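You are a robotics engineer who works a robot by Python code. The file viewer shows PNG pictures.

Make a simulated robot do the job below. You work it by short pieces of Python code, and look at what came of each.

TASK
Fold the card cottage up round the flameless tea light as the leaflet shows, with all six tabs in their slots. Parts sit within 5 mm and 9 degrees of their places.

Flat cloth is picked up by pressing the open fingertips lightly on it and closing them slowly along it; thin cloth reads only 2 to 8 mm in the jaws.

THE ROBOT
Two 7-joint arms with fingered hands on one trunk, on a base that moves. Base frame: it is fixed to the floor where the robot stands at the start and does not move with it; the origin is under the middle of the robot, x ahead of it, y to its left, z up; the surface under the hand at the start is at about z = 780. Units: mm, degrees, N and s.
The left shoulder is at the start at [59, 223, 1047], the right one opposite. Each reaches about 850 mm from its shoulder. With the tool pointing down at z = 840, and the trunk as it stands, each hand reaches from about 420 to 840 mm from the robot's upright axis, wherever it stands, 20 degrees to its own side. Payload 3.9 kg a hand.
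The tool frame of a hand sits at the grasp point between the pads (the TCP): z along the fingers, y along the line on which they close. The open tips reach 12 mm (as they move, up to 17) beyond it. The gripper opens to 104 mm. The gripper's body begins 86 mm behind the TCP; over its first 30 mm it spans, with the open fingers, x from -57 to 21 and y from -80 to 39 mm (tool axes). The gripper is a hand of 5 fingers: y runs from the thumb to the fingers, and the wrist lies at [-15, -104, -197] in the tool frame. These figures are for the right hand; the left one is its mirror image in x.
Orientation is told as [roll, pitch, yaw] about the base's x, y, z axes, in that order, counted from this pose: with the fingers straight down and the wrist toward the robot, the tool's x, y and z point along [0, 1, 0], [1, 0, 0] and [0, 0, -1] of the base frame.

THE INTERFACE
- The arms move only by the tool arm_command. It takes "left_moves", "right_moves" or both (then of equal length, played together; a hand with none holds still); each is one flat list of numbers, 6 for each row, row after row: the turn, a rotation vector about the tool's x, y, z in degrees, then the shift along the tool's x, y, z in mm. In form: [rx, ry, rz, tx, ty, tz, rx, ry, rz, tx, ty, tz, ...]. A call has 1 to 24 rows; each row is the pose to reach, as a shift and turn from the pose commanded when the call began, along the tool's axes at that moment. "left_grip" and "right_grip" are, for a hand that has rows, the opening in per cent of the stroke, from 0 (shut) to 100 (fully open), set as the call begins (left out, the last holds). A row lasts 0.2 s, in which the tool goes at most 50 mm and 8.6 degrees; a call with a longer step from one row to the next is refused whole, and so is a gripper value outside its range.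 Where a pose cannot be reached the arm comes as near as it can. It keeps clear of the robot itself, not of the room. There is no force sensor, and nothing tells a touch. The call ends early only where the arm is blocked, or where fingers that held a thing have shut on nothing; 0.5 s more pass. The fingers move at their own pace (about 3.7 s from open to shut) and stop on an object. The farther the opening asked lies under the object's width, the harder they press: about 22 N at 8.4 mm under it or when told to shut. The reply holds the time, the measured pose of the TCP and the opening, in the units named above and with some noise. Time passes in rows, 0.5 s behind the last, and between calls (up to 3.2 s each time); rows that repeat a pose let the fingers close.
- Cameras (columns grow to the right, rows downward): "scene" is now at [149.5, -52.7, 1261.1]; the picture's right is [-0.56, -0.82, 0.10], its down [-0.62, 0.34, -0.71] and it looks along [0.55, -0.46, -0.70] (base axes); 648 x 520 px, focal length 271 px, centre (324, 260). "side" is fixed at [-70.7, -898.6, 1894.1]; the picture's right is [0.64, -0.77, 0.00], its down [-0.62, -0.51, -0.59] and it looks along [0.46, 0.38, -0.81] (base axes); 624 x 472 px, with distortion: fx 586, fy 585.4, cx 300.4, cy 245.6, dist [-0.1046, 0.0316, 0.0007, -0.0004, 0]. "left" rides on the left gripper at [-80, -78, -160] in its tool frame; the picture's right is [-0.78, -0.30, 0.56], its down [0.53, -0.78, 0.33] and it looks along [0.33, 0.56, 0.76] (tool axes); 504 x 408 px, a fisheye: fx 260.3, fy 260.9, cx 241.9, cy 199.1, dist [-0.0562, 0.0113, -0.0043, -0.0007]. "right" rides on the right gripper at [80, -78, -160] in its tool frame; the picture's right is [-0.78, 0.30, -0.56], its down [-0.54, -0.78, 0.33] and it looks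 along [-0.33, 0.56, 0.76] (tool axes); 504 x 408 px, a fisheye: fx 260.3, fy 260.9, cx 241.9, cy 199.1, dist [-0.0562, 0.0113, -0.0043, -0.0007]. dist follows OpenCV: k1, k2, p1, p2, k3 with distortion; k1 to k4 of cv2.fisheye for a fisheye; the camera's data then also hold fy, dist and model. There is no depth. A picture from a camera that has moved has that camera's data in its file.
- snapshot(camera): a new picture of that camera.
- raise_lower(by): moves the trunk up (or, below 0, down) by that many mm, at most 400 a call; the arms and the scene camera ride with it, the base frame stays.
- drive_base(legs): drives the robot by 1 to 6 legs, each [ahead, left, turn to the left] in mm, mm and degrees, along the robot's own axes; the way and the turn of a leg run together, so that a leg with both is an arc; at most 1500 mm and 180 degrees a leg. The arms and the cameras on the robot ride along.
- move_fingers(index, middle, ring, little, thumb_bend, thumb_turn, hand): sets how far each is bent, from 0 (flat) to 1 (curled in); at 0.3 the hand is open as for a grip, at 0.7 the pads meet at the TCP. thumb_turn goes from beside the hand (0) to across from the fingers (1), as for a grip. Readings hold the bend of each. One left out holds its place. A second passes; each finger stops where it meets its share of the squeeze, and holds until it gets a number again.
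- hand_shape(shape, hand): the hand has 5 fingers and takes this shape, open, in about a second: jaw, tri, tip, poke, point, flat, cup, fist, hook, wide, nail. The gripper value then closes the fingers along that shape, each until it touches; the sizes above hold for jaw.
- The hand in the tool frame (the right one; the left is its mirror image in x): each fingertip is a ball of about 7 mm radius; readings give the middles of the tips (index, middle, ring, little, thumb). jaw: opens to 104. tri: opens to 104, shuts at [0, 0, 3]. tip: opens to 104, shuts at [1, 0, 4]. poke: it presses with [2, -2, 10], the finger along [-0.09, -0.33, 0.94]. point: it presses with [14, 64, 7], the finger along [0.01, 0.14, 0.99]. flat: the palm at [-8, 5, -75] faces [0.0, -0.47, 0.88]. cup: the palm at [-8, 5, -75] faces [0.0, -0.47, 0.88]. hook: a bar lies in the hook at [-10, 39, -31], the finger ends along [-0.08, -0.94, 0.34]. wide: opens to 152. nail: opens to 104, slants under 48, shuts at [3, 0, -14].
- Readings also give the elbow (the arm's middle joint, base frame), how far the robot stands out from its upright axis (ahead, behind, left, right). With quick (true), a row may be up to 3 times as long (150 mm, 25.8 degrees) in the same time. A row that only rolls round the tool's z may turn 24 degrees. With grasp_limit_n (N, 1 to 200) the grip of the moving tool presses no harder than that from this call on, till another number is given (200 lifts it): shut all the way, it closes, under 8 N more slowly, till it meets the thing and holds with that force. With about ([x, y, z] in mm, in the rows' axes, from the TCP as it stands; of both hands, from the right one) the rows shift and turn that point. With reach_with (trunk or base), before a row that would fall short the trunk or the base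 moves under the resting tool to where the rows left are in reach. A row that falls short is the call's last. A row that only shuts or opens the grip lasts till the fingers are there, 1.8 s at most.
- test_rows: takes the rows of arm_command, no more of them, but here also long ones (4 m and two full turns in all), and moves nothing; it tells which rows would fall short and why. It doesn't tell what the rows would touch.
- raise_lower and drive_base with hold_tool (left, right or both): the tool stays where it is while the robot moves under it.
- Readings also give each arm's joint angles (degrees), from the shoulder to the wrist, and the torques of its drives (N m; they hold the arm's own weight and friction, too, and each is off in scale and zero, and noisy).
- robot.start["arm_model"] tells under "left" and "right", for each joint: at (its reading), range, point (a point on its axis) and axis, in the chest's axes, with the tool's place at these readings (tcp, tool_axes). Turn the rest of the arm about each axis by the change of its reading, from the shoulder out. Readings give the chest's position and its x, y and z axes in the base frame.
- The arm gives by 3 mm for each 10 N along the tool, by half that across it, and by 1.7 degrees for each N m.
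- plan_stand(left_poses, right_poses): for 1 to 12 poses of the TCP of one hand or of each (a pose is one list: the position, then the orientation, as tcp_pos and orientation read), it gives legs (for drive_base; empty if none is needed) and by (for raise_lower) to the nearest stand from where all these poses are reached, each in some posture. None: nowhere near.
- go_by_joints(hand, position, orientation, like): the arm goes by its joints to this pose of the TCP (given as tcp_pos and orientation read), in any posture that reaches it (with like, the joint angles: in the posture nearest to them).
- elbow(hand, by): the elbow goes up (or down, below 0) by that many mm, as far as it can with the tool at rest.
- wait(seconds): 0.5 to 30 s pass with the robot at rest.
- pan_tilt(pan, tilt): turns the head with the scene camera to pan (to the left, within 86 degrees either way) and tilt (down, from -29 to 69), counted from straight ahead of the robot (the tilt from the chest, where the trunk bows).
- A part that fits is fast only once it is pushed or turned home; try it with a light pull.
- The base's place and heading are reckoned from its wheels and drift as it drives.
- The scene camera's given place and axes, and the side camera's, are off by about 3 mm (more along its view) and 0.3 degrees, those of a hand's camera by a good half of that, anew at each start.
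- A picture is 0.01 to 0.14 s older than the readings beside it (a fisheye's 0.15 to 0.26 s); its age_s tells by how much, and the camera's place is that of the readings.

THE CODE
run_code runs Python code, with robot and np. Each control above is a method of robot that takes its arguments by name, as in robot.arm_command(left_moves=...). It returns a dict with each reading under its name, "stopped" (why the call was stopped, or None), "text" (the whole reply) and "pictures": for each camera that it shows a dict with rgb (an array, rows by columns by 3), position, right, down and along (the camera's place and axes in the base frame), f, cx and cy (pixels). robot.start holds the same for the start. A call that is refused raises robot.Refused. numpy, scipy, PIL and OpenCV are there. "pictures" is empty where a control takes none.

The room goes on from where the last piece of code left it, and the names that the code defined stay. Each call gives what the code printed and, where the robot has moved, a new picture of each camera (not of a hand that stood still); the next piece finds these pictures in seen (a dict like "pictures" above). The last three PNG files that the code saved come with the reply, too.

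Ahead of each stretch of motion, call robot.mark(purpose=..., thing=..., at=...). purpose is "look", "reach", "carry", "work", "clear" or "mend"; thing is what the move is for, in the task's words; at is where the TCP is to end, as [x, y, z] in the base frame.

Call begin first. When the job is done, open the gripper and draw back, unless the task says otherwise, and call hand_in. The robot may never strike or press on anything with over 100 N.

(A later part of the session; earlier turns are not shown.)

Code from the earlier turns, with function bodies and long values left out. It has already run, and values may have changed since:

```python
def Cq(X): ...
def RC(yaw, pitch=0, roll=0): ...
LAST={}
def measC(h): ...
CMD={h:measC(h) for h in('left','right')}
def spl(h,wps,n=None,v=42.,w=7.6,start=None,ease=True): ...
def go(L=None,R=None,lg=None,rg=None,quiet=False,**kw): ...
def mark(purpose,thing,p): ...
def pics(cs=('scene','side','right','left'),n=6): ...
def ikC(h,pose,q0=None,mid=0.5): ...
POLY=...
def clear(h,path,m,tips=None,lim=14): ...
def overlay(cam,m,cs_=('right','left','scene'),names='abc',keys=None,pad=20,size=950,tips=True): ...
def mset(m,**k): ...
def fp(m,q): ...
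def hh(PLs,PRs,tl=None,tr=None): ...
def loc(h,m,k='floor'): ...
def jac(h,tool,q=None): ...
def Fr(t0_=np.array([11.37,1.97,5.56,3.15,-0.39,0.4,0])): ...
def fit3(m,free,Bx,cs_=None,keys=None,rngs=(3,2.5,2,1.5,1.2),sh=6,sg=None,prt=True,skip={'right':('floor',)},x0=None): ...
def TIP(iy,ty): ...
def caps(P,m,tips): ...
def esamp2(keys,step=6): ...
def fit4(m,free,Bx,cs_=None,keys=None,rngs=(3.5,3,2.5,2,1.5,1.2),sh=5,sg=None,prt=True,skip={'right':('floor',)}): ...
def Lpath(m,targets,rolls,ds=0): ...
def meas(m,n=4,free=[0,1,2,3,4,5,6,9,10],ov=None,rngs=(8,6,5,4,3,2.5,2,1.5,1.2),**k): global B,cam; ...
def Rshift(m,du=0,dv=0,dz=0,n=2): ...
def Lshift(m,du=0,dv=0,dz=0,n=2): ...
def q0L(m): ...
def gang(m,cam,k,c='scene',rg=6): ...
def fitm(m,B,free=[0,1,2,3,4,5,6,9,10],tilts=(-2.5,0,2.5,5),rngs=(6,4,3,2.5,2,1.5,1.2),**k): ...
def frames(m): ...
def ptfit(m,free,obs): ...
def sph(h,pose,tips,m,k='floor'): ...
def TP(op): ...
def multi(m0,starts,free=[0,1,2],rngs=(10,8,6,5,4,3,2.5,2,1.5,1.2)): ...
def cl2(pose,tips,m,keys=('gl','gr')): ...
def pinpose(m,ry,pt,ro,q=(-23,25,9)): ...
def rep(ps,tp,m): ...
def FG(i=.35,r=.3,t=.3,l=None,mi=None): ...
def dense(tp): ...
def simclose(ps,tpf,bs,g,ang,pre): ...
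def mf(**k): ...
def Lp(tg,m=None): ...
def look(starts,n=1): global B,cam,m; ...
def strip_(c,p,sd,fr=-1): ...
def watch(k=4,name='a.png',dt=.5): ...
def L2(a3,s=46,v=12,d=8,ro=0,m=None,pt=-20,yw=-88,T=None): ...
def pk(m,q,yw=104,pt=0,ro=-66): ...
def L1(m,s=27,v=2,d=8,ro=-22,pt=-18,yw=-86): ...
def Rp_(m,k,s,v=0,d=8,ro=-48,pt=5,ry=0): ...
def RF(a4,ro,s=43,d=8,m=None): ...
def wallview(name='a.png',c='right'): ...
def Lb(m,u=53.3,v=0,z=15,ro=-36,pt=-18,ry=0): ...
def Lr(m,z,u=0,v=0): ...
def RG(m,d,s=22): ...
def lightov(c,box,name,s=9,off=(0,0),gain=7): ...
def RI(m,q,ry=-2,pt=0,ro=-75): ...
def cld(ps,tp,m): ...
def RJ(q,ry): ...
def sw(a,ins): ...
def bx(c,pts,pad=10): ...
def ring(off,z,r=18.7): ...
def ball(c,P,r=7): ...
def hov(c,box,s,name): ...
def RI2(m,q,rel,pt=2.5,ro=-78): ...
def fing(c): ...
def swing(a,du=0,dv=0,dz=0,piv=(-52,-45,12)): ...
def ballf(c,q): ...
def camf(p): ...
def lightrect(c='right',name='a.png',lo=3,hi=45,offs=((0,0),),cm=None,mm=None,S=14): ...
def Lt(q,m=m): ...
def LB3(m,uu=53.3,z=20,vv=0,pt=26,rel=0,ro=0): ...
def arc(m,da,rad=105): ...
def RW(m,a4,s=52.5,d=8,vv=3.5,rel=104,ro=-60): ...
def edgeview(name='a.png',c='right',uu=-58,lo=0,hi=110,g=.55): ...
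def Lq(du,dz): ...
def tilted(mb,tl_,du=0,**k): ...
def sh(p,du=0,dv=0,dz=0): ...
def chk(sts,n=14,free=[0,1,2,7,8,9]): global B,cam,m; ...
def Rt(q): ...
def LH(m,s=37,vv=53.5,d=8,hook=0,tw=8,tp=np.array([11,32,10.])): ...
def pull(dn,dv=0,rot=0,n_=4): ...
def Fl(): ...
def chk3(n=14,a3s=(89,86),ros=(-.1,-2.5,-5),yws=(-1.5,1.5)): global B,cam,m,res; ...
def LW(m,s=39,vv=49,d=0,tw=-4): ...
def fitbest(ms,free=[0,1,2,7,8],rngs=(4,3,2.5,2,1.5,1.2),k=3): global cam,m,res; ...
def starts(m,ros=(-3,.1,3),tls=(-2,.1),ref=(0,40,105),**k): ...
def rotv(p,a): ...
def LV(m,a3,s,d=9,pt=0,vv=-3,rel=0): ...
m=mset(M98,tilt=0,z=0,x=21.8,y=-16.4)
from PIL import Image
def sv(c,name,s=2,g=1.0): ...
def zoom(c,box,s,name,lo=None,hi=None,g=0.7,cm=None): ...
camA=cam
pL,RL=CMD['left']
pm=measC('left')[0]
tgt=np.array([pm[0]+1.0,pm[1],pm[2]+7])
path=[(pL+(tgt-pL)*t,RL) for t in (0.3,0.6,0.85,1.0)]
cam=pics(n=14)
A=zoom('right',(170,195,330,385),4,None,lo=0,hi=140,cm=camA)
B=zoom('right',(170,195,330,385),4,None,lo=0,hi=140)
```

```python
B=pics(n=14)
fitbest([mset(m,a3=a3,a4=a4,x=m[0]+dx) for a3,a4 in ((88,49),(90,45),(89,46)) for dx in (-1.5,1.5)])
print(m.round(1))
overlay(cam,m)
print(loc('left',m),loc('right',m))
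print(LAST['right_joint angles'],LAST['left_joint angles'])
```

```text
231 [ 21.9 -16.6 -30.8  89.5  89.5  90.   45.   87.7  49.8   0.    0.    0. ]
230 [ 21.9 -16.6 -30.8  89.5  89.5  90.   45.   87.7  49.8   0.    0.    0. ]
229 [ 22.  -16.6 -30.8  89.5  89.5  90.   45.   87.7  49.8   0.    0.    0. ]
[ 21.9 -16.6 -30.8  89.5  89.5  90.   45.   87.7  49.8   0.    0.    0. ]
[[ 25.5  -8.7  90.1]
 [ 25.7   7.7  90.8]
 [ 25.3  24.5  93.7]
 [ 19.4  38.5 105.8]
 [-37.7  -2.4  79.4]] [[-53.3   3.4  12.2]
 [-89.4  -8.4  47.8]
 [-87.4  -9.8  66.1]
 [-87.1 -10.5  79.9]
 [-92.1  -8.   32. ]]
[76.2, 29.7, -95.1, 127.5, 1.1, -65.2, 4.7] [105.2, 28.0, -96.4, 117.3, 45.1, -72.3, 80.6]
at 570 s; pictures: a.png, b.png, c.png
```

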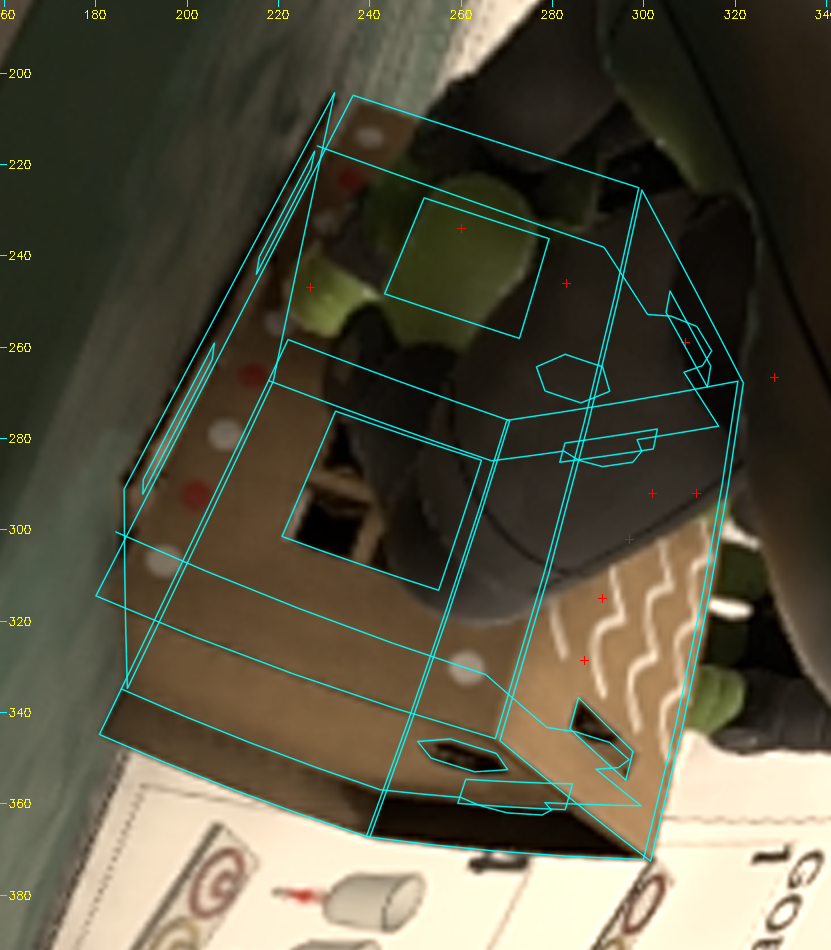

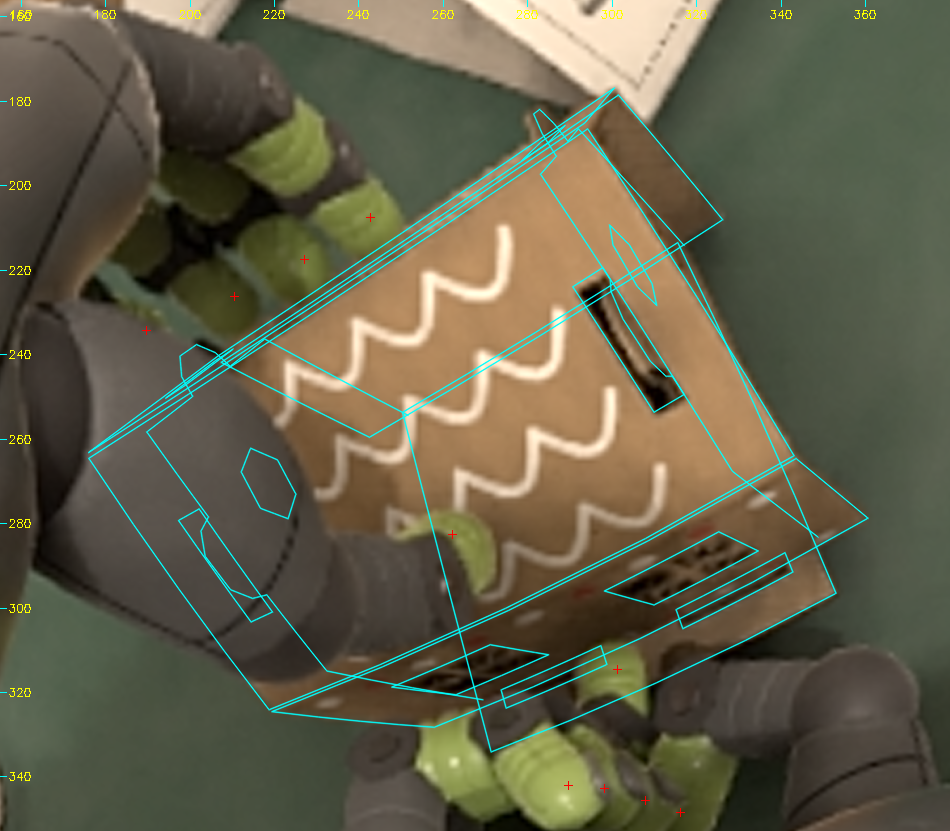

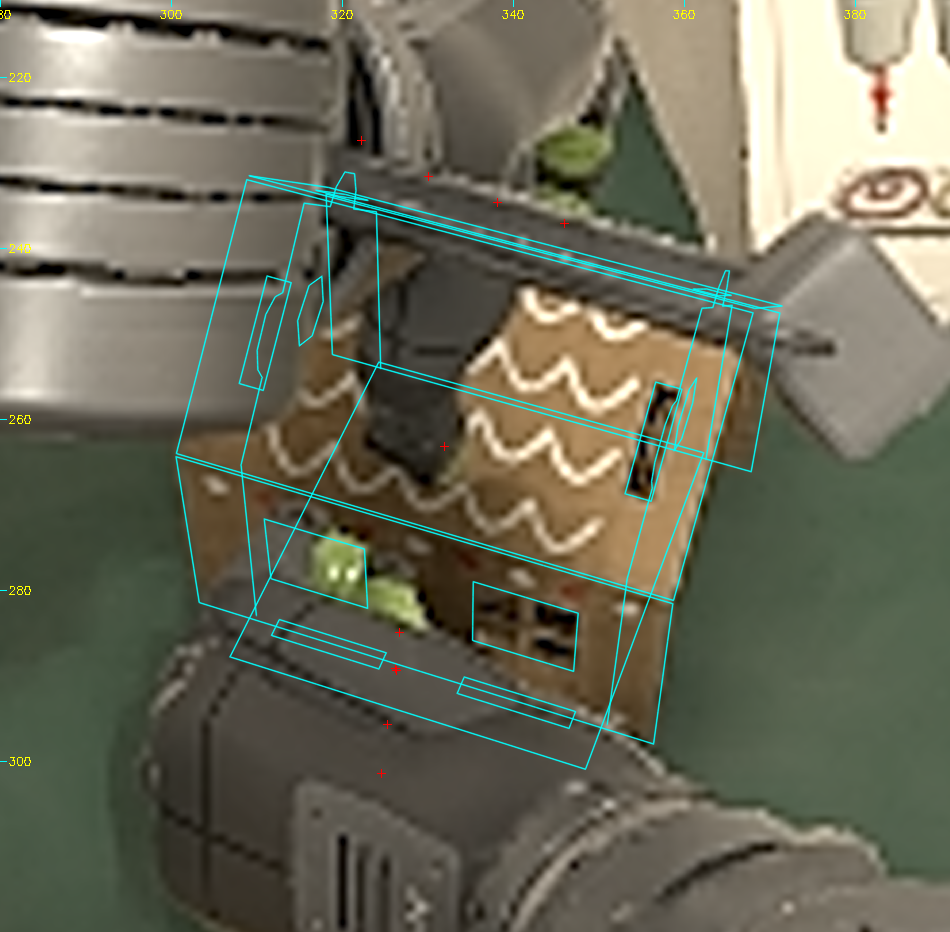

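```python
def has(v_):
    try:
        if isinstance(v_,dict):
            if 'rgb' in v_: return 'pic'
            if any(isinstance(x,dict) and 'rgb' in x for x in v_.values()): return list(v_.keys())
            if 'pictures' in v_ and v_['pictures']: return ('reply',v_.get('time'),list(v_['pictures'].keys()))
    except Exception: pass
for k,v_ in list(globals().items()):
    h_=has(v_)
    if h_: 
        extra=''
        if isinstance(h_,list):
            extra=[(c,Cq(np.array(v_[c]['position'])).round(0).tolist()) for c in h_ if c in('left','right')]
        print(k,h_,extra)
print(POLY.keys())
for k in POLY: print(k,[np.round(np.array(p),1).tolist() for p in POLY[k]] if isinstance(POLY[k],list) else POLY[k])
for k,f in frames(mset(m,x=0,y=0,yaw=0,a3=90,a4=45)).items(): print(k,[np.round(a,2).tolist() for a in f])
```

```text
seen ['scene', 'right', 'left', 'side'] [('right', [-218.0, -9.0, 31.0]), ('left', [-120.0, -28.0, 232.0])]
S ('reply', 0.0, ['scene', 'right', 'left', 'side']) 
A0 ['scene', 'side', 'right', 'left'] [('right', [-127.0, 49.0, 411.0]), ('left', [-36.0, 288.0, 374.0])]
sd pic 
rc pic 
lc pic 
A1 ['scene', 'side', 'right', 'left'] [('right', [-316.0, -299.0, 411.0]), ('left', [-109.0, -146.0, 373.0])]
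cc ['scene', 'side', 'right', 'left'] [('right', [-109.0, 22.0, 232.0]), ('left', [127.0, 213.0, 192.0])]
sdc pic 
B ['scene', 'side', 'right', 'left'] [('right', [-216.0, -7.0, 32.0]), ('left', [-119.0, -30.0, 232.0])]
B2 ['scene', 'side', 'right', 'left'] [('right', [-80.0, -223.0, 215.0]), ('left', [11.0, 72.0, 172.0])]
B3 ['left', 'right', 'scene'] [('left', [-99.0, -27.0, 183.0]), ('right', [-80.0, -223.0, 216.0])]
B4 ['left', 'right', 'scene'] [('left', [-190.0, 29.0, 205.0]), ('right', [-80.0, -223.0, 216.0])]
B5 ['scene', 'side', 'right', 'left'] [('right', [-213.0, -150.0, 43.0]), ('left', [68.0, 213.0, 199.0])]
_ ['scene', 'side', 'right', 'left'] [('right', [-109.0, 22.0, 232.0]), ('left', [127.0, 213.0, 192.0])]
Bprev ['scene', 'side', 'right', 'left'] [('right', [-77.0, -208.0, 152.0]), ('left', [-191.0, 26.0, 167.0])]
Bup ['scene', 'side', 'right', 'left'] [('right', [-183.0, 49.0, 165.0]), ('left', [-79.0, -38.0, 249.0])]
cam ['scene', 'side', 'right', 'left'] [('right', [-215.0, -8.0, 33.0]), ('left', [-120.0, -29.0, 232.0])]
B6 ['scene', 'side', 'right', 'left'] [('right', [-78.0, -102.0, 263.0]), ('left', [-189.0, 26.0, 167.0])]
camb ['scene', 'side', 'right', 'left'] [('right', [-202.0, -145.0, -5.0]), ('left', [82.0, 265.0, 156.0])]
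ch ['scene', 'side', 'right', 'left'] [('right', [-200.0, -147.0, -3.0]), ('left', [83.0, 266.0, 157.0])]
cs2 ['scene', 'side'] []
cx ['scene', 'side', 'right', 'left'] [('right', [-169.0, -115.0, 4.0]), ('left', [60.0, 254.0, 210.0])]
B32 ['scene', 'side', 'right', 'left'] [('right', [-170.0, -116.0, 4.0]), ('left', [61.0, 255.0, 210.0])]
camA ['scene', 'side', 'right', 'left'] [('right', [-216.0, -7.0, 32.0]), ('left', [-116.0, -32.0, 228.0])]
dict_keys(['floor', 'gl', 'gr', 'back', 'r1', 'r2', 'front'])
floor [[[-57.0, -45.0], [44.2, -45.0], [44.2, 45.0], [-57.0, 45.0], [-57.0, -45.0]], [[-47.7, 10.0], [-42.7, 10.0], [-42.7, 38.0], [-47.7, 38.0], [-47.7, 10.0]], [[-47.7, -38.0], [-42.7, -38.0], [-42.7, -10.0], [-47.7, -10.0], [-47.7, -38.0]]]
gl [[[-43.0, 0.0], [-43.0, 59.0], [-28.5, 73.5], [-30.3, 78.0], [-29.8, 84.0], [-24.0, 89.8], [-18.5, 90.0], [-14.5, 87.3], [0.0, 101.9], [14.5, 87.3], [18.5, 90.0], [24.0, 89.8], [29.8, 84.0], [30.3, 78.0], [28.5, 73.5], [43.0, 59.0], [43.0, 0.0]], [[0.0, 75.2], [7.5, 70.8], [7.5, 62.2], [0.0, 57.8], [-7.5, 62.2], [-7.5, 70.8], [-0.0, 75.2]]]
gr [[[-43.0, 0.0], [-43.0, 59.0], [-28.5, 73.5], [-30.3, 78.0], [-29.8, 84.0], [-24.0, 89.8], [-18.5, 90.0], [-14.5, 87.3], [0.0, 101.9], [14.5, 87.3], [18.5, 90.0], [24.0, 89.8], [29.8, 84.0], [30.3, 78.0], [28.5, 73.5], [43.0, 59.0], [43.0, 0.0]], [[0.0, 75.2], [7.5, 70.8], [7.5, 62.2], [0.0, 57.8], [-7.5, 62.2], [-7.5, 70.8], [-0.0, 75.2]]]
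back [[[0.0, -58.0], [60.4, -58.0], [60.4, 58.0], [0.0, 58.0], [0.0, -58.0]]]
r1 [[[0.0, -58.0], [63.4, -58.0], [63.4, 58.0], [0.0, 58.0], [0.0, -58.0]], [[19.5, 42.0], [44.3, 42.0], [44.3, 47.8], [19.5, 47.8], [19.5, 42.0]], [[19.5, -47.8], [44.3, -47.8], [44.3, -42.0], [19.5, -42.0], [19.5, -47.8]]]
r2 [[[0.0, -58.0], [63.4, -58.0], [63.4, 58.0], [0.0, 58.0], [0.0, -58.0]], [[19.5, 42.0], [44.3, 42.0], [44.3, 47.8], [19.5, 47.8], [19.5, 42.0]], [[19.5, -47.8], [44.3, -47.8], [44.3, -42.0], [19.5, -42.0], [19.5, -47.8]]]
front [[[0.0, -58.0], [60.0, -58.0], [60.0, 58.0], [0.0, 58.0], [0.0, -58.0]], [[14.5, 13.0], [39.0, 13.0], [39.0, 37.5], [14.5, 37.5], [14.5, 13.0]], [[14.5, -37.5], [39.0, -37.5], [39.0, -13.0], [14.5, -13.0], [14.5, -37.5]]]
floor [[0.0, 0.0, 1.0], [1.0, 0.0, 0.0], [0.0, 1.0, 0.0], [0.0, 0.0, 1.0]]
gl [[0.0, 45.0, 1.0], [1.0, 0.0, 0.0], [0.0, 0.01, 1.0], [0.0, -1.0, 0.01]]
gr [[0.0, -45.0, 1.0], [1.0, 0.0, 0.0], [0.0, -0.01, 1.0], [0.0, 1.0, 0.01]]
back [[44.2, 0.0, 1.0], [0.0, 0.0, 1.0], [0.0, 1.0, 0.0], [-1.0, 0.0, 0.0]]
r1 [[44.2, 0.0, 61.4], [-0.71, 0.0, 0.71], [0.0, 1.0, 0.0], [-0.71, 0.0, -0.71]]
r2 [[-0.63, 0.0, 106.23], [-0.71, 0.0, -0.71], [0.0, 1.0, 0.0], [0.71, 0.0, -0.71]]
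front [[-45.46, 0.0, 61.4], [-0.0, 0.0, -1.0], [0.0, 1.0, 0.0], [1.0, 0.0, -0.0]]
at 570 s; pictures: none, as the robot has not moved
```

```python
for m2 in [mset(m,x=-12,y=8,yaw=-27),mset(m,x=-5,y=15,yaw=-20),mset(m,x=-5,y=0,yaw=-15),mset(m,x=20,y=0,yaw=0)]:
    print(m2[:3])
    for q,yw in [((-100,15,42),104),((-100,15,42),96),((-125,-35,50),104),((-125,-35,50),95),((-125,-35,50),85),((-53,-25,50),95),((-10,-20,50),95)]:
        p=pk(m2,q,m2[2]+yw,3,-60)
        s=ikC('right',p)
        print('  ',q,yw,p[0].round(0),[np.round(a,0).tolist() if hasattr(a,'__len__') else round(a,2) for a in s])
print([ (j['range']) for j in robot.start['arm_model']['right']['joints']] if 'joints' in robot.start['arm_model']['right'] else robot.start['arm_model']['right'])
```

```text
54.] [[51.0, 23.0, -80.0, 144.0, -6.0, -85.0, -18.0], np.float64(21.79), [[-461.0, -64.0, 268.0], [-477.0, -132.0, 268.0], [-427.0, -182.0, 200.0], [-301.0, -284.0, 37.0], [-292.0, -191.0, 70.0], [-307.0, -9.0, 165.0], [-262.0, 13.0, 141.0]]]
   (-125, -35, 50) 95 [-140.   34.   54.] [[60.0, 17.0, -90.0, 144.0, -10.0, -99.0, -5.0], np.float64(9.9), [[-461.0, -64.0, 268.0], [-477.0, -132.0, 268.0], [-413.0, -176.0, 208.0], [-256.0, -262.0, 62.0], [-268.0, -167.0, 90.0], [-323.0, 14.0, 170.0], [-275.0, 29.0, 146.0]]]
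   (-125, -35, 50) 85 [-140.   34.   54.] [[62.0, 11.0, -93.0, 142.0, -13.0, -112.0, 1.0], np.float64(0.0), [[-461.0, -64.0, 268.0], [-477.0, -132.0, 268.0], [-406.0, -167.0, 209.0], [-236.0, -229.0, 67.0], [-257.0, -136.0, 95.0], [-331.0, 39.0, 173.0], [-282.0, 46.0, 150.0]]]
   (-53, -25, 50) 95 [-72.  10.  54.] [[75.0, 27.0, -92.0, 138.0, 2.0, -84.0, 5.0], np.float64(0.0), [[-461.0, -64.0, 268.0], [-477.0, -132.0, 268.0], [-409.0, -193.0, 232.0], [-238.0, -319.0, 142.0], [-233.0, -220.0, 146.0], [-260.0, -18.0, 173.0], [-213.0, -3.0, 150.0]]]
   (-10, -20, 50) 95 [-31.  -5.  54.] [[78.0, 30.0, -90.0, 132.0, 6.0, -75.0, 4.0], np.float64(0.0), [[-461.0, -64.0, 268.0], [-477.0, -132.0, 268.0], [-411.0, -197.0, 237.0], [-243.0, -335.0, 159.0], [-223.0, -238.0, 158.0], [-219.0, -33.0, 173.0], [-172.0, -18.0, 150.0]]]
[ -5.  15. -20.]
   (-100, 15, 42) 104 [-95.  63.  46.] [[76.0, 26.0, -95.0, 139.0, 3.0, -71.0, 0.0], np.float64(0.0), [[-461.0, -64.0, 268.0], [-477.0, -132.0, 268.0], [-408.0, -192.0, 233.0], [-235.0, -316.0, 144.0], [-234.0, -218.0, 145.0], [-268.0, -16.0, 165.0], [-226.0, 12.0, 142.0]]]
   (-100, 15, 42) 96 [-95.  63.  46.] [[73.0, 20.0, -94.0, 138.0, 0.0, -83.0, 3.0], np.float64(0.0), [[-461.0, -64.0, 268.0], [-477.0, -132.0, 268.0], [-404.0, -184.0, 227.0], [-224.0, -287.0, 127.0], [-230.0, -188.0, 133.0], [-277.0, 9.0, 165.0], [-233.0, 31.0, 142.0]]]
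   (-125, -35, 50) 104 [-136.   25.   54.] [[54.0, 32.0, -78.0, 144.0, 4.0, -70.0, -20.0], np.float64(25.39), [[-461.0, -64.0, 268.0], [-477.0, -132.0, 268.0], [-431.0, -196.0, 209.0], [-311.0, -331.0, 66.0], [-292.0, -237.0, 90.0], [-287.0, -45.0, 163.0], [-246.0, -17.0, 139.0]]]
   (-125, -35, 50) 95 [-136.   25.   54.] [[52.0, 24.0, -80.0, 144.0, -6.0, -86.0, -16.0], np.float64(20.79), [[-461.0, -64.0, 268.0], [-477.0, -132.0, 268.0], [-427.0, -184.0, 201.0], [-299.0, -289.0, 41.0], [-291.0, -196.0, 73.0], [-304.0, -12.0, 165.0], [-259.0, 8.0, 141.0]]]
   (-125, -35, 50) 85 [-136.   25.   54.] [[62.0, 17.0, -91.0, 144.0, -10.0, -102.0, -2.0], np.float64(6.93), [[-461.0, -64.0, 268.0], [-477.0, -132.0, 268.0], [-411.0, -177.0, 210.0], [-250.0, -265.0, 72.0], [-262.0, -170.0, 96.0], [-321.0, 13.0, 171.0], [-273.0, 25.0, 147.0]]]
   (-53, -25, 50) 95 [-65.  10.  54.] [[77.0, 32.0, -92.0, 138.0, 5.0, -72.0, 2.0], np.float64(0.0), [[-461.0, -64.0, 268.0], [-477.0, -132.0, 268.0], [-413.0, -200.0, 237.0], [-252.0, -344.0, 158.0], [-238.0, -246.0, 157.0], [-248.0, -41.0, 173.0], [-203.0, -20.0, 150.0]]]
   (-10, -20, 50) 95 [-22.  -0.  54.] [[80.0, 33.0, -91.0, 131.0, 9.0, -64.0, 1.0], np.float64(0.0), [[-461.0, -64.0, 268.0], [-477.0, -132.0, 268.0], [-413.0, -202.0, 241.0], [-252.0, -351.0, 172.0], [-224.0, -256.0, 168.0], [-206.0, -51.0, 173.0], [-161.0, -30.0, 150.0]]]
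[ -5.   0. -15.]
   (-100, 15, 42) 104 [-99.  40.  46.] [[78.0, 35.0, -96.0, 141.0, 6.0, -60.0, -2.0], np.float64(0.0), [[-461.0, -64.0, 268.0], [-477.0, -132.0, 268.0], [-416.0, -204.0, 238.0], [-262.0, -357.0, 162.0], [-250.0, -259.0, 157.0], [-264.0, -54.0, 165.0], [-225.0, -22.0, 142.0]]]
   (-100, 15, 42) 96 [-99.  40.  46.] [[75.0, 29.0, -95.0, 141.0, 2.0, -73.0, 1.0], np.float64(0.0), [[-461.0, -64.0, 268.0], [-477.0, -132.0, 268.0], [-411.0, -196.0, 232.0], [-247.0, -330.0, 143.0], [-245.0, -232.0, 144.0], [-275.0, -30.0, 165.0], [-233.0, -4.0, 142.0]]]
   (-125, -35, 50) 104 [-136.   -2.   54.] [[62.0, 45.0, -82.0, 144.0, 11.0, -53.0, -18.0], np.float64(29.96), [[-461.0, -64.0, 268.0], [-477.0, -132.0, 268.0], [-439.0, -212.0, 226.0], [-334.0, -389.0, 123.0], [-303.0, -296.0, 128.0], [-272.0, -95.0, 160.0], [-235.0, -63.0, 137.0]]]
   (-125, -35, 50) 95 [-136.   -1.   54.] [[48.0, 34.0, -72.0, 144.0, 3.0, -70.0, -23.0], np.float64(34.8), [[-461.0, -64.0, 268.0], [-477.0, -132.0, 268.0], [-440.0, -197.0, 204.0], [-339.0, -334.0, 49.0], [-311.0, -244.0, 76.0], [-285.0, -57.0, 158.0], [-242.0, -32.0, 134.0]]]
   (-125, -35, 50) 85 [-136.   -1.   54.] [[44.0, 24.0, -74.0, 144.0, -10.0, -87.0, -20.0], np.float64(28.42), [[-461.0, -64.0, 268.0], [-477.0, -132.0, 268.0], [-436.0, -182.0, 194.0], [-327.0, -283.0, 18.0], [-309.0, -194.0, 56.0], [-303.0, -17.0, 161.0], [-256.0, -1.0, 137.0]]]
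   (-53, -25, 50) 95 [-64. -10.  54.] [[79.0, 40.0, -93.0, 139.0, 8.0, -60.0, -0.0], np.float64(0.0), [[-461.0, -64.0, 268.0], [-477.0, -132.0, 268.0], [-422.0, -209.0, 242.0], [-280.0, -378.0, 176.0], [-255.0, -282.0, 170.0], [-242.0, -77.0, 173.0], [-199.0, -52.0, 150.0]]]
   (-10, -20, 50) 95 [-21. -17.  54.] [[82.0, 40.0, -92.0, 131.0, 12.0, -53.0, -2.0], np.float64(0.0), [[-461.0, -64.0, 268.0], [-477.0, -132.0, 268.0], [-420.0, -209.0, 245.0], [-274.0, -377.0, 188.0], [-237.0, -286.0, 179.0], [-199.0, -84.0, 173.0], [-156.0, -59.0, 150.0]]]
[20.  0.  0.]
   (-100, 15, 42) 104 [-81.  15.  46.] [[92.0, 47.0, -106.0, 135.0, 16.0, -27.0, -11.0], np.float64(0.0), [[-461.0, -64.0, 268.0], [-477.0, -132.0, 268.0], [-427.0, -216.0, 259.0], [-296.0, -403.0, 231.0], [-258.0, -316.0, 206.0], [-216.0, -119.0, 165.0], [-186.0, -79.0, 142.0]]]
   (-100, 15, 42) 96 [-81.  15.  46.] [[84.0, 44.0, -99.0, 138.0, 12.0, -40.0, -8.0], np.float64(0.0), [[-461.0, -64.0, 268.0], [-477.0, -132.0, 268.0], [-426.0, -214.0, 249.0], [-292.0, -394.0, 199.0], [-260.0, -302.0, 183.0], [-233.0, -99.0, 165.0], [-199.0, -63.0, 142.0]]]
   (-125, -35, 50) 104 [-106.  -35.   54.] [[99.0, 59.0, -113.0, 139.0, 18.0, -19.0, -15.0], np.float64(0.0), [[-461.0, -64.0, 268.0], [-477.0, -132.0, 268.0], [-445.0, -225.0, 267.0], [-355.0, -437.0, 257.0], [-307.0, -356.0, 226.0], [-241.0, -169.0, 173.0], [-211.0, -129.0, 150.0]]]
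   (-125, -35, 50) 95 [-106.  -35.   54.] [[85.0, 57.0, -100.0, 143.0, 13.0, -35.0, -11.0], np.float64(0.0), [[-461.0, -64.0, 268.0], [-477.0, -132.0, 268.0], [-445.0, -224.0, 255.0], [-352.0, -431.0, 216.0], [-311.0, -344.0, 197.0], [-260.0, -146.0, 173.0], [-225.0, -111.0, 150.0]]]
   (-125, -35, 50) 85 [-106.  -35.   54.] [[70.0, 51.0, -86.0, 144.0, 11.0, -51.0, -11.0], np.float64(12.14), [[-461.0, -64.0, 268.0], [-477.0, -132.0, 268.0], [-441.0, -219.0, 238.0], [-342.0, -411.0, 161.0], [-306.0, -320.0, 157.0], [-265.0, -118.0, 169.0], [-225.0, -89.0, 145.0]]]
   (-53, -25, 50) 95 [-34. -25.  54.] [[92.0, 49.0, -102.0, 130.0, 20.0, -29.0, -10.0], np.float64(0.0), [[-461.0, -64.0, 268.0], [-477.0, -132.0, 268.0], [-430.0, -218.0, 260.0], [-304.0, -409.0, 233.0], [-255.0, -327.0, 210.0], [-188.0, -136.0, 173.0], [-153.0, -101.0, 150.0]]]
   (-10, -20, 50) 95 [  9. -20.  54.] [[96.0, 43.0, -105.0, 121.0, 22.0, -24.0, -9.0], np.float64(0.0), [[-461.0, -64.0, 268.0], [-477.0, -132.0, 268.0], [-422.0, -213.0, 264.0], [-278.0, -393.0, 248.0], [-224.0, -315.0, 222.0], [-145.0, -131.0, 173.0], [-110.0, -96.0, 150.0]]]
{'at': [56.52, 128.18, -27.84, 124.2, 116.65, -58.74, 13.72], 'range': [[-66.0, 170.0], [-23.0, 147.0], [-147.0, 147.0], [2.0, 144.0], [-164.0, 164.0], [-115.0, 115.0], [-172.0, 172.0]], 'point': [[39.1, -151.2, 0.8], [39.1, -220.7, 1.0], [-11.7, -297.9, 34.6], [-114.1, -483.7, 123.9], [-22.2, -480.3, 159.8], [172.4, -438.5, 211.5], [212.6, -438.6, 173.9]], 'axis': [[-0.0004, -1.0, 0.0022], [-0.551, -0.0016, -0.8345], [-0.5161, -0.7852, 0.3423], [-0.3225, 0.5483, 0.7716], [0.9464, 0.2033, 0.251], [0.1618, -0.9709, 0.1763], [0.73, -0.0024, -0.6834]], 'slides': [False, False, False, False, False, False, False], 'tcp': [309.2, -424.1, 35.0], 'tool_axes': [[0.0003, 1.0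, -0.0032], [0.9851, 0.0003, 0.1717], [0.1717, -0.0032, -0.9851]]}
at 570 s; pictures: none, as the robot has not moved
```

```python
m2=mset(m,x=0,y=32,yaw=-23)
PR=pk(m2,(-105,8,44),m2[2]+100,3,-60)
print(ikC('right',PR)[0].round(0), ikC('right',pk(m2,(-125,-35,50),m2[2]+96,3,-60))[:2])
path=spl('right',[pk(m,(-75,6,20),m[2]+104,3,-60),PR])
clear('right',path,m)
print(len(path))
mark('clear','card cottage front wall',PR[0])
r=go(L=[CMD['left']]*len(path),R=path,lg=68)
B=pics(n=14)
fitbest([mset(m,a3=a3,a4=a4) for a3,a4 in ((88,49),(90,45),(86,49),(83,46))])
overlay(cam,m)
```

```text
[ 74.  17. -94. 136.   1. -83.   3.] (array([ 68.65677032,  19.2451789 , -93.8874284 , 144.        ,  -3.80273653, -93.14152474,   1.38905281]), np.float64(1.897441124570867))
right {'floor': (12.0, 'iT', 0), 'table': (10.1, 'iD', 0)}
5
left err [-1.4  1.3 -1.2] [ 0.5  0.1 -0.3]
right err [ 2.2  0.3 -1.4] [ 0.2 -0.3  0.1]
t 571.9 stopped None
left C [ 12.3 -13.5  89.1] [  0.4 -10.7 -31.1] open 71.6 jaw [0.42, 0.42, 0.43, 0.44, 0.43, 0.99] 
  q [105.2, 28.0, -96.4, 117.3, 45.0, -72.3, 80.6] elbow [-63. 369. 292.] 
  tips [[-5.7, 43.5, 4.2], [11.8, 43.6, 3.8], [28.5, 42.9, 1.3], [41.9, 44.7, -12.6], [0.1, -44.1, 2.7]] 
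  tq [14.52, 0.98, 7.69, 0.83, -0.84, 0.37, 0.05]
right C [-92.5  80.8  46.6] [-60.2   2.7  77.1] open 0.0 poke [0.71, 0.93, 0.95, 0.96, 1.0, 1.0] 
  q [74.9, 17.3, -95.7, 135.8, 0.7, -82.7, 4.3] elbow [-213. -273.  132.] 
  tips [[1.7, 0.6, 3.6], [-8.7, -4.2, -47.0], [-25.3, -6.9, -54.6], [-37.3, -8.4, -61.4], [6.2, -2.3, -41.4]] 
  tq [10.99, -1.36, 5.2, 2.97, -1.08, 0.27, -0.02]
357 [ 21.6 -17.2 -30.8  89.5  89.5  90.   45.   88.   49.4   0.    0.    0. ]
356 [ 21.6 -17.2 -30.8  89.5  89.5  90.   45.   88.   49.4   0.    0.    0. ]
356 [ 21.7 -17.2 -30.8  89.5  89.5  90.   45.   88.   49.4   0.    0.    0. ]
at 572 s; pictures: scene, right, left, side, a.png, b.png, c.png
```

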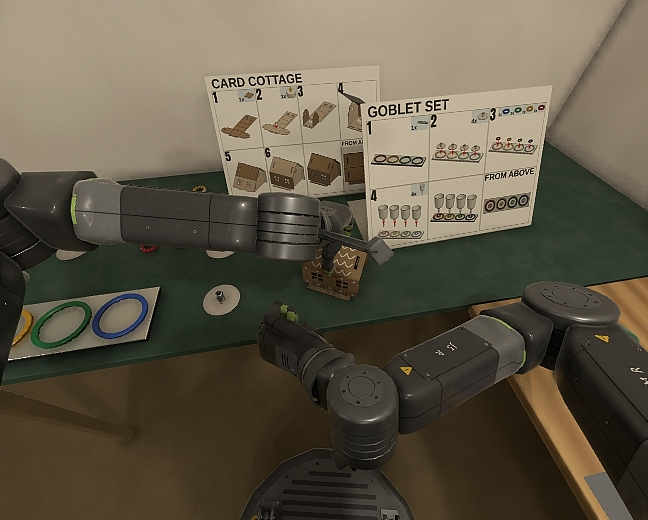

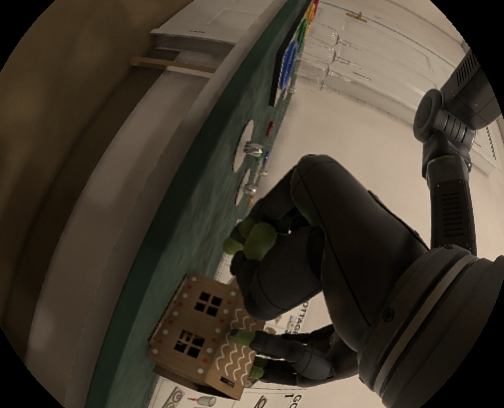

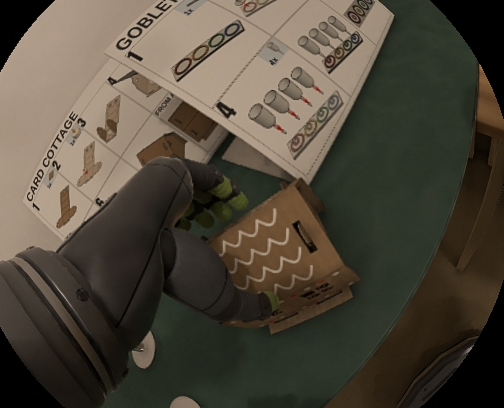

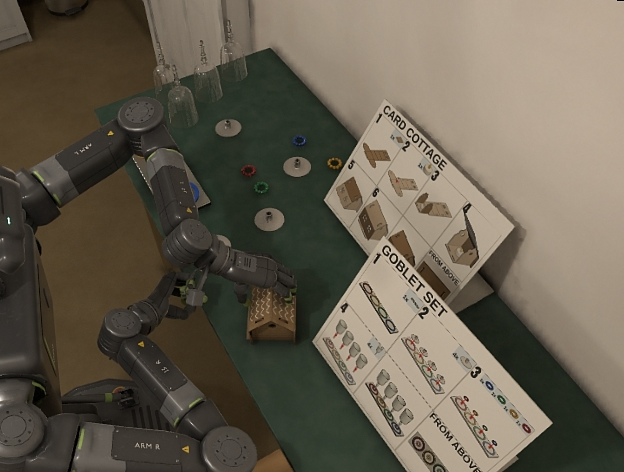

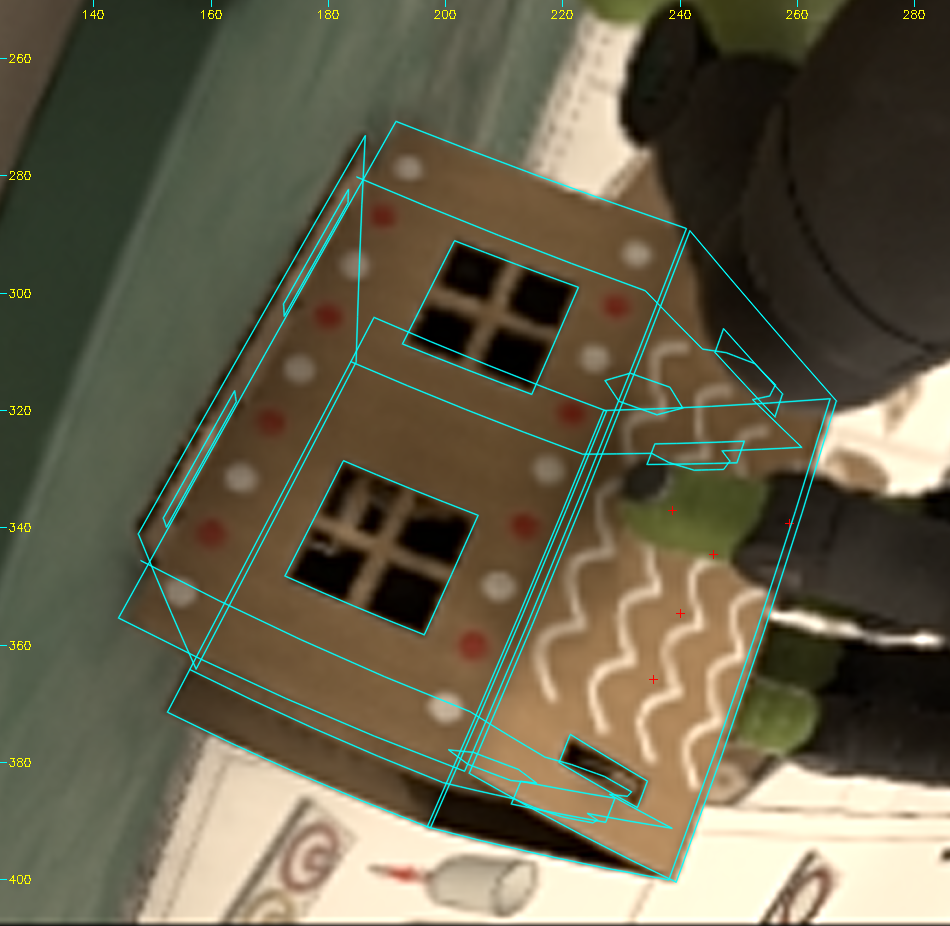

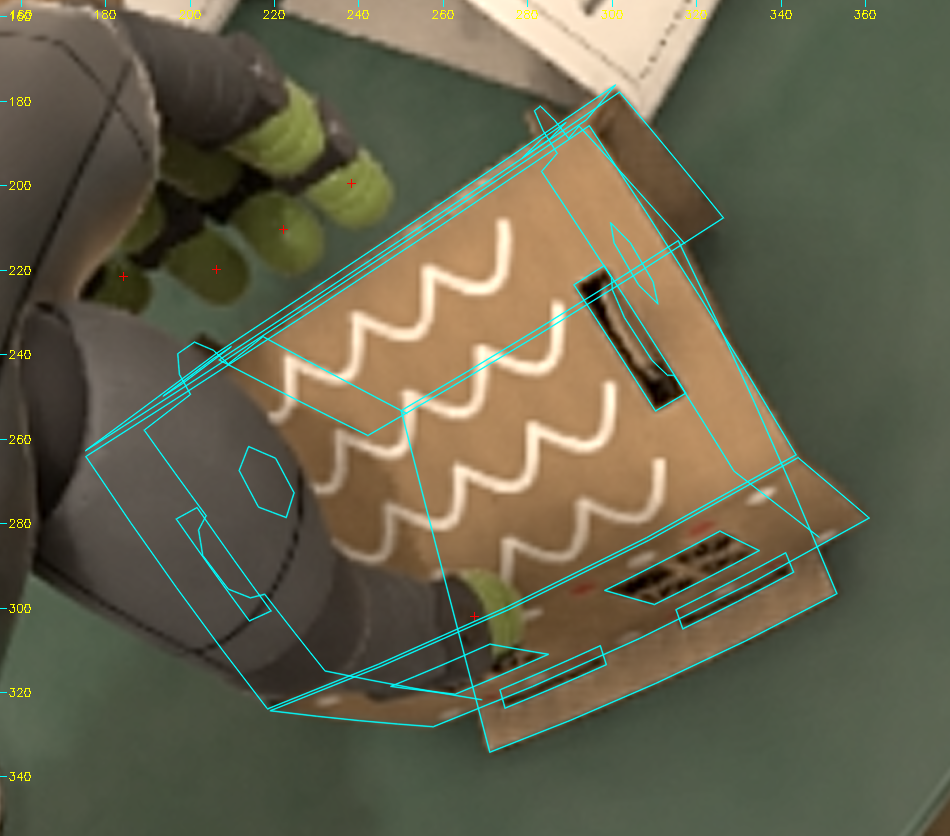

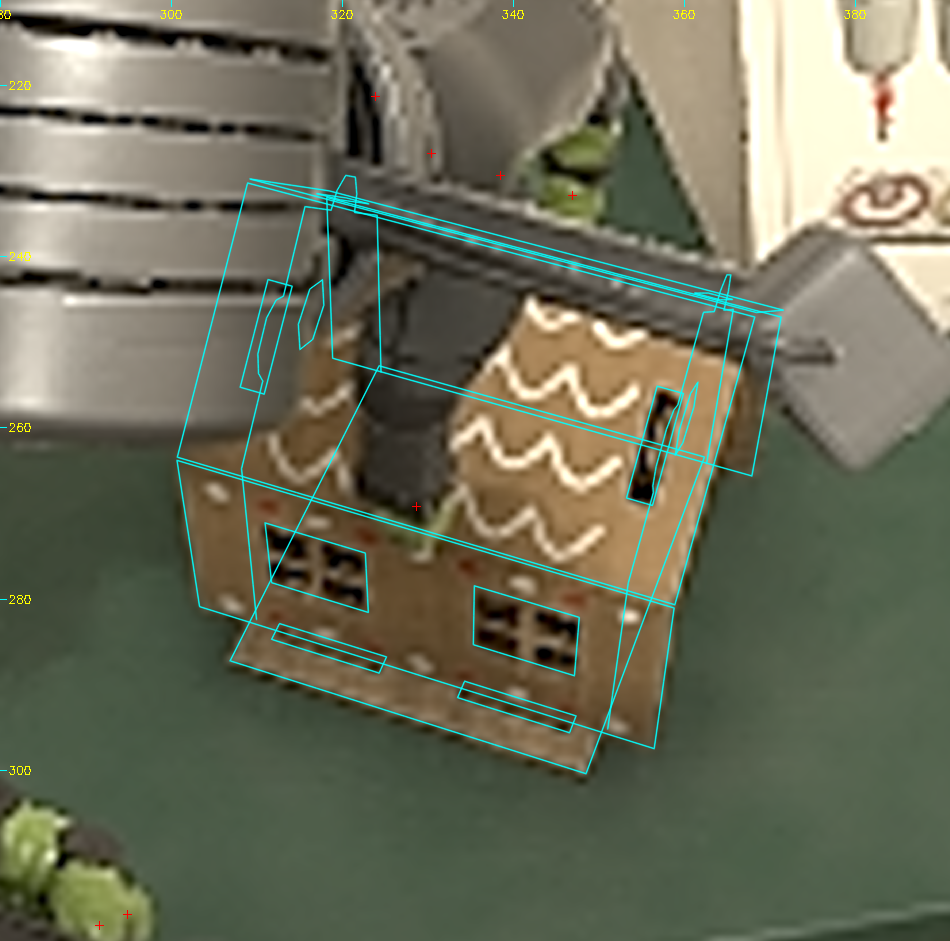

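```python
def LVp(mm,z,du=-1.4,dv=-6,pt=0,ro=0):
    return (np.array(fp(mm,(du,dv,z)),float),RC(mm[2],pt,ro))
print(fp(m,(0,0,74.5)))
p1=LVp(m,74.5); p2=LVp(m2,74.5)
for p in (p1,p2):
    s=ikC('left',p); print(p[0].round(1),s[0].round(0),round(s[1],2))
path=spl('left',[LVp(m,82,pt=-3),p1],n=3)
clear('left',path,m)
for t in (0.1,0.35,0.65,0.9,1.0):
    path.append(LVp(m+(m2-m)*t,74.5))
print(m.round(1),m2.round(1))
hh(path,[CMD['right']]*len(path))
```

```text
[ 21.64548425 -17.19309206  75.5       ]
[ 17.4 -21.6  75.5] [104.  24. -94. 107.  58. -73.  71.] 0.0
[-3.6 27.  75.5] [106.  30. -95. 118.  57. -79.  82.] 0.0
left {'gl': (9.0, 'lT', 2), 'back': (2.1, 'iT', 2), 'r1': (-2.5, 'iT', 2), 'r2': (-3.4, 't1.0', 2), 'front': (0.4, 't1.0', 2)}
[ 21.6 -17.2 -30.8  89.5  89.5  90.   45.   88.   49.4   0.    0.    0. ] [  0.   32.  -23.   89.5  89.5  90.   45.   87.7  49.8   0.    0.    0. ]
hands (50.9, 't1.0', 'iT', 7)
at 572 s; pictures: none, as the robot has not moved
```

```python
m2=mset(m,x=0,y=32,yaw=-23)
path=spl('left',[LVp(m,82,du=-2,pt=-3),LVp(m,74.8,du=-2)],n=3)
for t in (0.1,0.35,0.65,0.9,1.0):
    path.append(LVp(m+(m2-m)*t,74.8,du=-2))
mark('mend','card cottage (slide it clear to re-centre the tea light)',path[-1][0])
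r=go(L=path)
B=pics(n=14)
fitbest([mset(m2,x=m2[0]+dx,y=m2[1]+dy,yaw=m2[2]+da) for dx,dy,da in ((0,0,0),(2,-5,0),(2,-5,-4),(2,-5,4),(5,-10,0))],rngs=(7,5,4,3,2.5,2,1.5,1.2))
overlay(cam,m)
```

```text
left err [ 0.1 -0.2  2.1] [ 0.1 -0.5 -0.5]
t 574.1 stopped None
left C [-4.1 27.  77.9] [  0.3  -0.4 -23.5] open 70.2 jaw [0.41, 0.41, 0.43, 0.46, 0.44, 0.99] 
  q [106.7, 30.2, -96.0, 118.2, 56.8, -78.3, 82.3] elbow [-66. 381. 300.] 
  tips [[-7.1, 44.3, 2.8], [11.0, 45.5, 3.2], [27.5, 43.5, 0.5], [41.8, 40.0, -12.3], [0.3, -43.2, 2.5]] 
  tq [11.84, 0.59, 4.51, 1.03, 0.47, -0.42, -0.08]
362 [  1.   28.9 -23.6  89.5  89.5  90.   45.   88.2  49.    0.    0.    0. ]
362 [  1.   28.9 -23.6  89.5  89.5  90.   45.   88.2  49.1   0.    0.    0. ]
361 [  1.   29.  -23.6  89.5  89.5  90.   45.   88.2  49.1   0.    0.    0. ]
at 574 s; pictures: scene, left, side, a.png, b.png, c.png
```

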